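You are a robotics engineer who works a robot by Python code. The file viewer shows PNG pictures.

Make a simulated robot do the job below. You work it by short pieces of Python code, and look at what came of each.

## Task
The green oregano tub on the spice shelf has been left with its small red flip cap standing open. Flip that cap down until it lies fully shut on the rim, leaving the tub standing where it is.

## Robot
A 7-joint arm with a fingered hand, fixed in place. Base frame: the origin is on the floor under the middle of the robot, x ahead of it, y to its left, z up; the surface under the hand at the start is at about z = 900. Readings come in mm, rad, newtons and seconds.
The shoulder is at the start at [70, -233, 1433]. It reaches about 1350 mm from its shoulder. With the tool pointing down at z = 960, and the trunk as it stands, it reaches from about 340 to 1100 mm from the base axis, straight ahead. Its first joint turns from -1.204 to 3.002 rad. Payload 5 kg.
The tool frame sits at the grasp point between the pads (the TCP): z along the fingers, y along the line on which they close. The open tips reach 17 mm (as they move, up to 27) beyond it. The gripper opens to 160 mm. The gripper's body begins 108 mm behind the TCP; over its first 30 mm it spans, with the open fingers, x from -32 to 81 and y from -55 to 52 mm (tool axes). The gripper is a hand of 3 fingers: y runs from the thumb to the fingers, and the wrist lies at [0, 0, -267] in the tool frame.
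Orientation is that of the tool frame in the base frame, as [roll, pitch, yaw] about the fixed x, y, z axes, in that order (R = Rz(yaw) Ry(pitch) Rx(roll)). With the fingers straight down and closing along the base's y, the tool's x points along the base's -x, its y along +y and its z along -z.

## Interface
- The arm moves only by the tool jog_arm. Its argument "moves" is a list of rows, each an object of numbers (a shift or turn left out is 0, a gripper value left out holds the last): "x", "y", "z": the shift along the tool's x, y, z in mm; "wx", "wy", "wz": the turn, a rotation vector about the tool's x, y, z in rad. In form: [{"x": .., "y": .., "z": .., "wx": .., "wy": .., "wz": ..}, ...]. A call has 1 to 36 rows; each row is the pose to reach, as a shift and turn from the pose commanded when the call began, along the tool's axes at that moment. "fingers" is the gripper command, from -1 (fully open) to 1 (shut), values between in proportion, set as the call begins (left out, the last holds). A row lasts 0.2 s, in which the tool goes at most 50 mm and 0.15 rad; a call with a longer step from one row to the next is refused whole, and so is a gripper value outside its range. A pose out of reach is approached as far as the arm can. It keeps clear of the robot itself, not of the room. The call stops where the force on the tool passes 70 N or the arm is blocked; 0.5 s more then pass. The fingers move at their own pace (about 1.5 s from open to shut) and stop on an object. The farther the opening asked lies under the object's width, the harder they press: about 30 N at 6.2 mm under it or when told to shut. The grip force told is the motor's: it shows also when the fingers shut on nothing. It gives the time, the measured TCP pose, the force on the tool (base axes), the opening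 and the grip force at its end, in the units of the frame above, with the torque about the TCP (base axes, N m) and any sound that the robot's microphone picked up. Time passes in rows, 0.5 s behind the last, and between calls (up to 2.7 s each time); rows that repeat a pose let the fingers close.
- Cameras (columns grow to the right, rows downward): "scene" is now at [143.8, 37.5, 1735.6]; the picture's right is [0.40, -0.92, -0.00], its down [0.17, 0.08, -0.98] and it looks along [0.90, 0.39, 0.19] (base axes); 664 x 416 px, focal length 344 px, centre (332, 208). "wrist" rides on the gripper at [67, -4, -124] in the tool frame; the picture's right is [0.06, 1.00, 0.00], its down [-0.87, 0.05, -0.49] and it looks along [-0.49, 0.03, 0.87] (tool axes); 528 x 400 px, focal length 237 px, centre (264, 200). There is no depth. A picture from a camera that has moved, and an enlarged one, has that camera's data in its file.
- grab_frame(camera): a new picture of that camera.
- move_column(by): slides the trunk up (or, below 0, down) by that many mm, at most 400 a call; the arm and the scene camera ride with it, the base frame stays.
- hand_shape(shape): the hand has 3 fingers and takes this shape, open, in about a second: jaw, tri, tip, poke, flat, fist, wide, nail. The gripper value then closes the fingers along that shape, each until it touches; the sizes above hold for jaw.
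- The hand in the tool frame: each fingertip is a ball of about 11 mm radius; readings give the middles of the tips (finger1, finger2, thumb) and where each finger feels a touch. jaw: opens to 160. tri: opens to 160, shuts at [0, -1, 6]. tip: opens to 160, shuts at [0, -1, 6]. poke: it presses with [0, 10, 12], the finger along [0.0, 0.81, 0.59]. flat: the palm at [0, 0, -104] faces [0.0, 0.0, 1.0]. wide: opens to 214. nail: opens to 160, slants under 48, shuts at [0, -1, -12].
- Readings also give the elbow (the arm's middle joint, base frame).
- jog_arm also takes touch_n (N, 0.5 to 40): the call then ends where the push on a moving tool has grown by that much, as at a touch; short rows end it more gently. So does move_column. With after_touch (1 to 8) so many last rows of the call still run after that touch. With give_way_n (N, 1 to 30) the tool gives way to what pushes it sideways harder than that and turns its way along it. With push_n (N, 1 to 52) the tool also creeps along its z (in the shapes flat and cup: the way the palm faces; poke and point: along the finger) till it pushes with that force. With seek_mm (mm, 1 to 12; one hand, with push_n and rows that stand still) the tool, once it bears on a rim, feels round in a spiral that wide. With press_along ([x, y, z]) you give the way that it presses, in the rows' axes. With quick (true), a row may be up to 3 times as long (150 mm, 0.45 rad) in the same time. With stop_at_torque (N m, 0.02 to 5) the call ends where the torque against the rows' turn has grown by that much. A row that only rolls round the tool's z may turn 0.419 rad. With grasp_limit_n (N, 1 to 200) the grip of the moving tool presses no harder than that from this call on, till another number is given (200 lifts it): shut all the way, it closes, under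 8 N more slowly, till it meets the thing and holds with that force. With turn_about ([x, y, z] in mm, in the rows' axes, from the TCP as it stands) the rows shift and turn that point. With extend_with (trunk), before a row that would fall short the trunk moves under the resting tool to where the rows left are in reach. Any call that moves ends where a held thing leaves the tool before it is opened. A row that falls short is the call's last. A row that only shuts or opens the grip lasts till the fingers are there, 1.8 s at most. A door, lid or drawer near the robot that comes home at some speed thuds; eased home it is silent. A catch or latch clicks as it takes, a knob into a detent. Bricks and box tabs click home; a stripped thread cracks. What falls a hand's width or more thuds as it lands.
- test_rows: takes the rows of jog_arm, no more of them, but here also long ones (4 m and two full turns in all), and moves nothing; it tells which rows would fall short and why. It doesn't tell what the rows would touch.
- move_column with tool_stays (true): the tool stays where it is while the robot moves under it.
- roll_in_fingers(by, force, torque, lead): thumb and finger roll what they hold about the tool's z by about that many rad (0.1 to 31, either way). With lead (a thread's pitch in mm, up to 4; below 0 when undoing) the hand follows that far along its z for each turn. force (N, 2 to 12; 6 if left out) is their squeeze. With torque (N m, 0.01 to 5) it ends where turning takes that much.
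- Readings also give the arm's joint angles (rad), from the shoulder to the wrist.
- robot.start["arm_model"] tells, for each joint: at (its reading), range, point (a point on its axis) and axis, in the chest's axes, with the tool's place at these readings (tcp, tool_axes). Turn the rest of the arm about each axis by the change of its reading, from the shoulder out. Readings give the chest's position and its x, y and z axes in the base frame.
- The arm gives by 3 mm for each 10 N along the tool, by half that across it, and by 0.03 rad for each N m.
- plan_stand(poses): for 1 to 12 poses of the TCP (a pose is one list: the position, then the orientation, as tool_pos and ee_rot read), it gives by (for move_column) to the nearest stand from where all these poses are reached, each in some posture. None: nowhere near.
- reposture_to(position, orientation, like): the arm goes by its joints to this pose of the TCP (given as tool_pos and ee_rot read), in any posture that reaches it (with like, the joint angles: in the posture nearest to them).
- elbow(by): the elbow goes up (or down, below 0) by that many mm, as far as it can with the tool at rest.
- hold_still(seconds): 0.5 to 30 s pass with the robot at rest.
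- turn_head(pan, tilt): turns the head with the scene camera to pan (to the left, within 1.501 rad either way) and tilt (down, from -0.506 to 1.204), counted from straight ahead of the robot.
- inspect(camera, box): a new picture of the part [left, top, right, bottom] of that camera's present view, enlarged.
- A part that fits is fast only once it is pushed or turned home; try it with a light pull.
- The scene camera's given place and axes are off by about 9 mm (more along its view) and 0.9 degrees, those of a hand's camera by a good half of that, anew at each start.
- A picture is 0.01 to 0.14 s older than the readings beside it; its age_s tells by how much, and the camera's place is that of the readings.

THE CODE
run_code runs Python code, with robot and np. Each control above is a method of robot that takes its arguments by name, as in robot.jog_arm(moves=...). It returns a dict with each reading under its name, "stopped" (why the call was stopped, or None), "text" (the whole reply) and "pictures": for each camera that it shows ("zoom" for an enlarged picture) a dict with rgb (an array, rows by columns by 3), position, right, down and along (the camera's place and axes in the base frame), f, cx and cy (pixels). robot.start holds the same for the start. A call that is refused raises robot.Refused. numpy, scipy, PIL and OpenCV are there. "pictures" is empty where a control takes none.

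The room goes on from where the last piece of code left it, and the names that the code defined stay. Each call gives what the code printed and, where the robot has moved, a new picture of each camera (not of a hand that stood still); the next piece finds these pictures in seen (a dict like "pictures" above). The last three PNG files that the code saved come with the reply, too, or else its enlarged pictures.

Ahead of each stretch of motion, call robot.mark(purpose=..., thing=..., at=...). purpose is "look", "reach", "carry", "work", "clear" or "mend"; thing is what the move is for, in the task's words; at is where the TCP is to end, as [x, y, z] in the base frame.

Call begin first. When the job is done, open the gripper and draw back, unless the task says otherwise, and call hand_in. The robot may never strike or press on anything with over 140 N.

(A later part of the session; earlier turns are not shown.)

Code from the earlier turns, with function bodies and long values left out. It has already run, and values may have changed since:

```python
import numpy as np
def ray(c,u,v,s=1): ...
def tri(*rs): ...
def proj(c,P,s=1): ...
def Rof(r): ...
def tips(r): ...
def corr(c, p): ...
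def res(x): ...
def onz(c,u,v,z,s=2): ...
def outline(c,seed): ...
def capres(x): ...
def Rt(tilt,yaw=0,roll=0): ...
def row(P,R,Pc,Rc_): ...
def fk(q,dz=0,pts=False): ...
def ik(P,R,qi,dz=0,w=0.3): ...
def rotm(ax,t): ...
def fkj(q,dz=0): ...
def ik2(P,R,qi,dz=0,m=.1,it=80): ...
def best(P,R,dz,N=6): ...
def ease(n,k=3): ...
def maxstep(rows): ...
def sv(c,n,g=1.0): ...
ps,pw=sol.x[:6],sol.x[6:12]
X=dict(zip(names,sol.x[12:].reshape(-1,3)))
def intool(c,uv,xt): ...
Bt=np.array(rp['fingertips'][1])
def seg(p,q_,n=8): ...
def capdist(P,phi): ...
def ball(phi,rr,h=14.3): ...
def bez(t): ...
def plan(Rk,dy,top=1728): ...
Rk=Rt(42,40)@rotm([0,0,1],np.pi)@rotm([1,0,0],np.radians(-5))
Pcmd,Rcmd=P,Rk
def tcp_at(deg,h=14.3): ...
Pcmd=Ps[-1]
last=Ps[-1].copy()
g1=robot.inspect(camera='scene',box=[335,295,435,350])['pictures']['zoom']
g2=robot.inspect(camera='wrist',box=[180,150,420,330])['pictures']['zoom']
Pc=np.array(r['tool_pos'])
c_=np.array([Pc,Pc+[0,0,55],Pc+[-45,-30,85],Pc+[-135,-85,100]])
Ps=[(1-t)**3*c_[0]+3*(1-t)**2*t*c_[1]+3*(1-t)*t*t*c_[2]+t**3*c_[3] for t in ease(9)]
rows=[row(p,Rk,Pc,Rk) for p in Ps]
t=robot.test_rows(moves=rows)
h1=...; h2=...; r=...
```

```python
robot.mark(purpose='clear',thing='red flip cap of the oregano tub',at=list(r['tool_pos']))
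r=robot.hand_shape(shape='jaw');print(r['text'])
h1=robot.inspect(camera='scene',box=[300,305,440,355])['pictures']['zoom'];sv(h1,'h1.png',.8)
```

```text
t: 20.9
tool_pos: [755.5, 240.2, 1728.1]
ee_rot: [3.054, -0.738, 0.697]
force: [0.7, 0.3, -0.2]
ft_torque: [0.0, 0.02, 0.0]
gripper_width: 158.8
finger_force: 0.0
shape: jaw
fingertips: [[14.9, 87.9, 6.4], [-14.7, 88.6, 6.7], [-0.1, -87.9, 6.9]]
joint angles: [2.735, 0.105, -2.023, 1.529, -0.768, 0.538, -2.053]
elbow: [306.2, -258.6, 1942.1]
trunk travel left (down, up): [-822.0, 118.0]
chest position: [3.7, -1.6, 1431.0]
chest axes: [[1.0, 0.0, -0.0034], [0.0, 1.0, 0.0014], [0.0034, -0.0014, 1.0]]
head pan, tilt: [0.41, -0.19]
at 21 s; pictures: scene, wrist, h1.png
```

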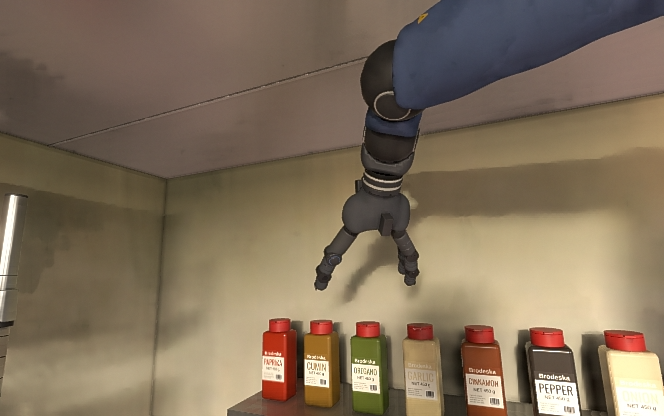

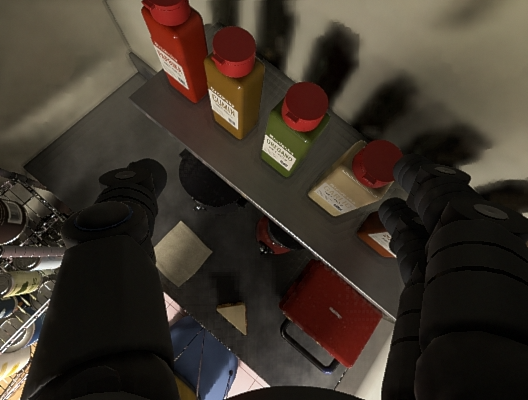

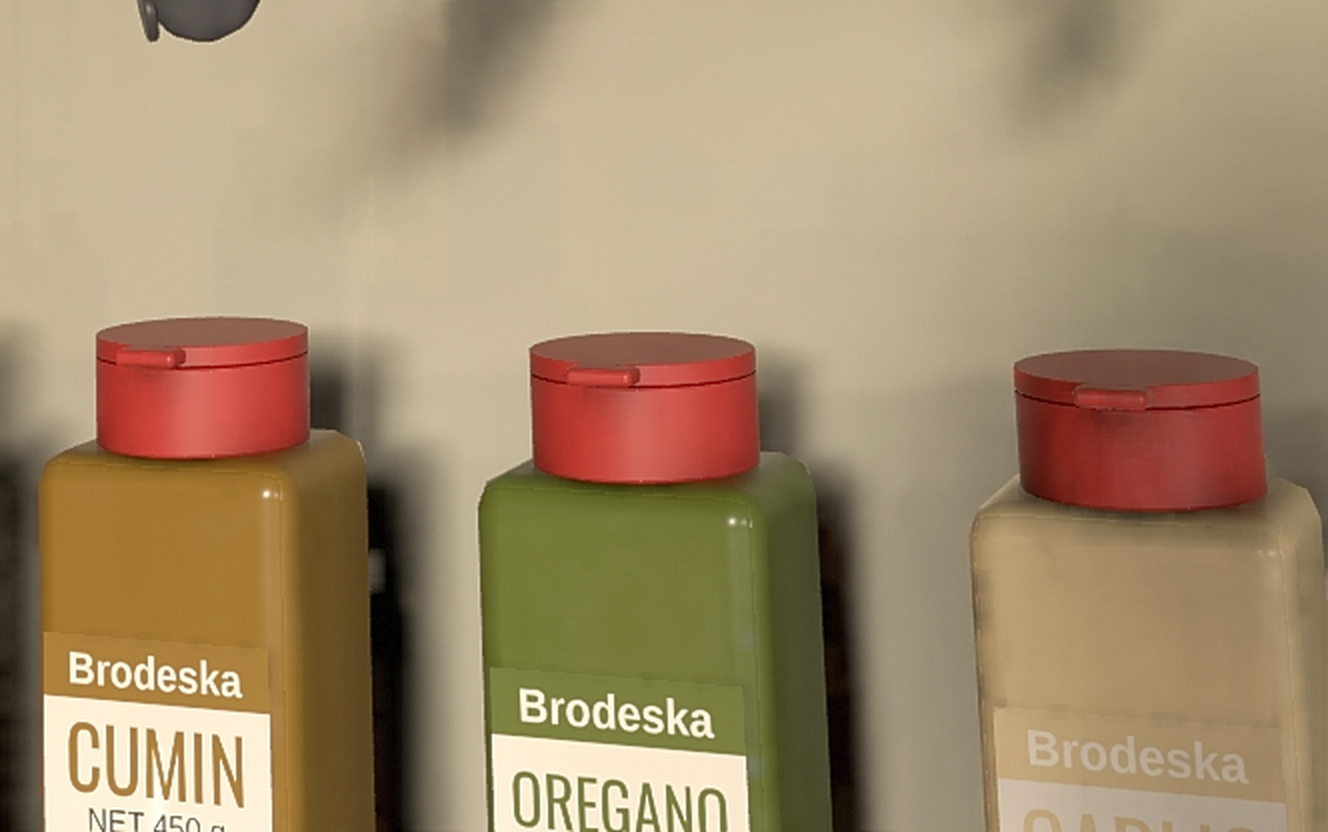

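Request:
hand_in()

```text
Handed in.
```

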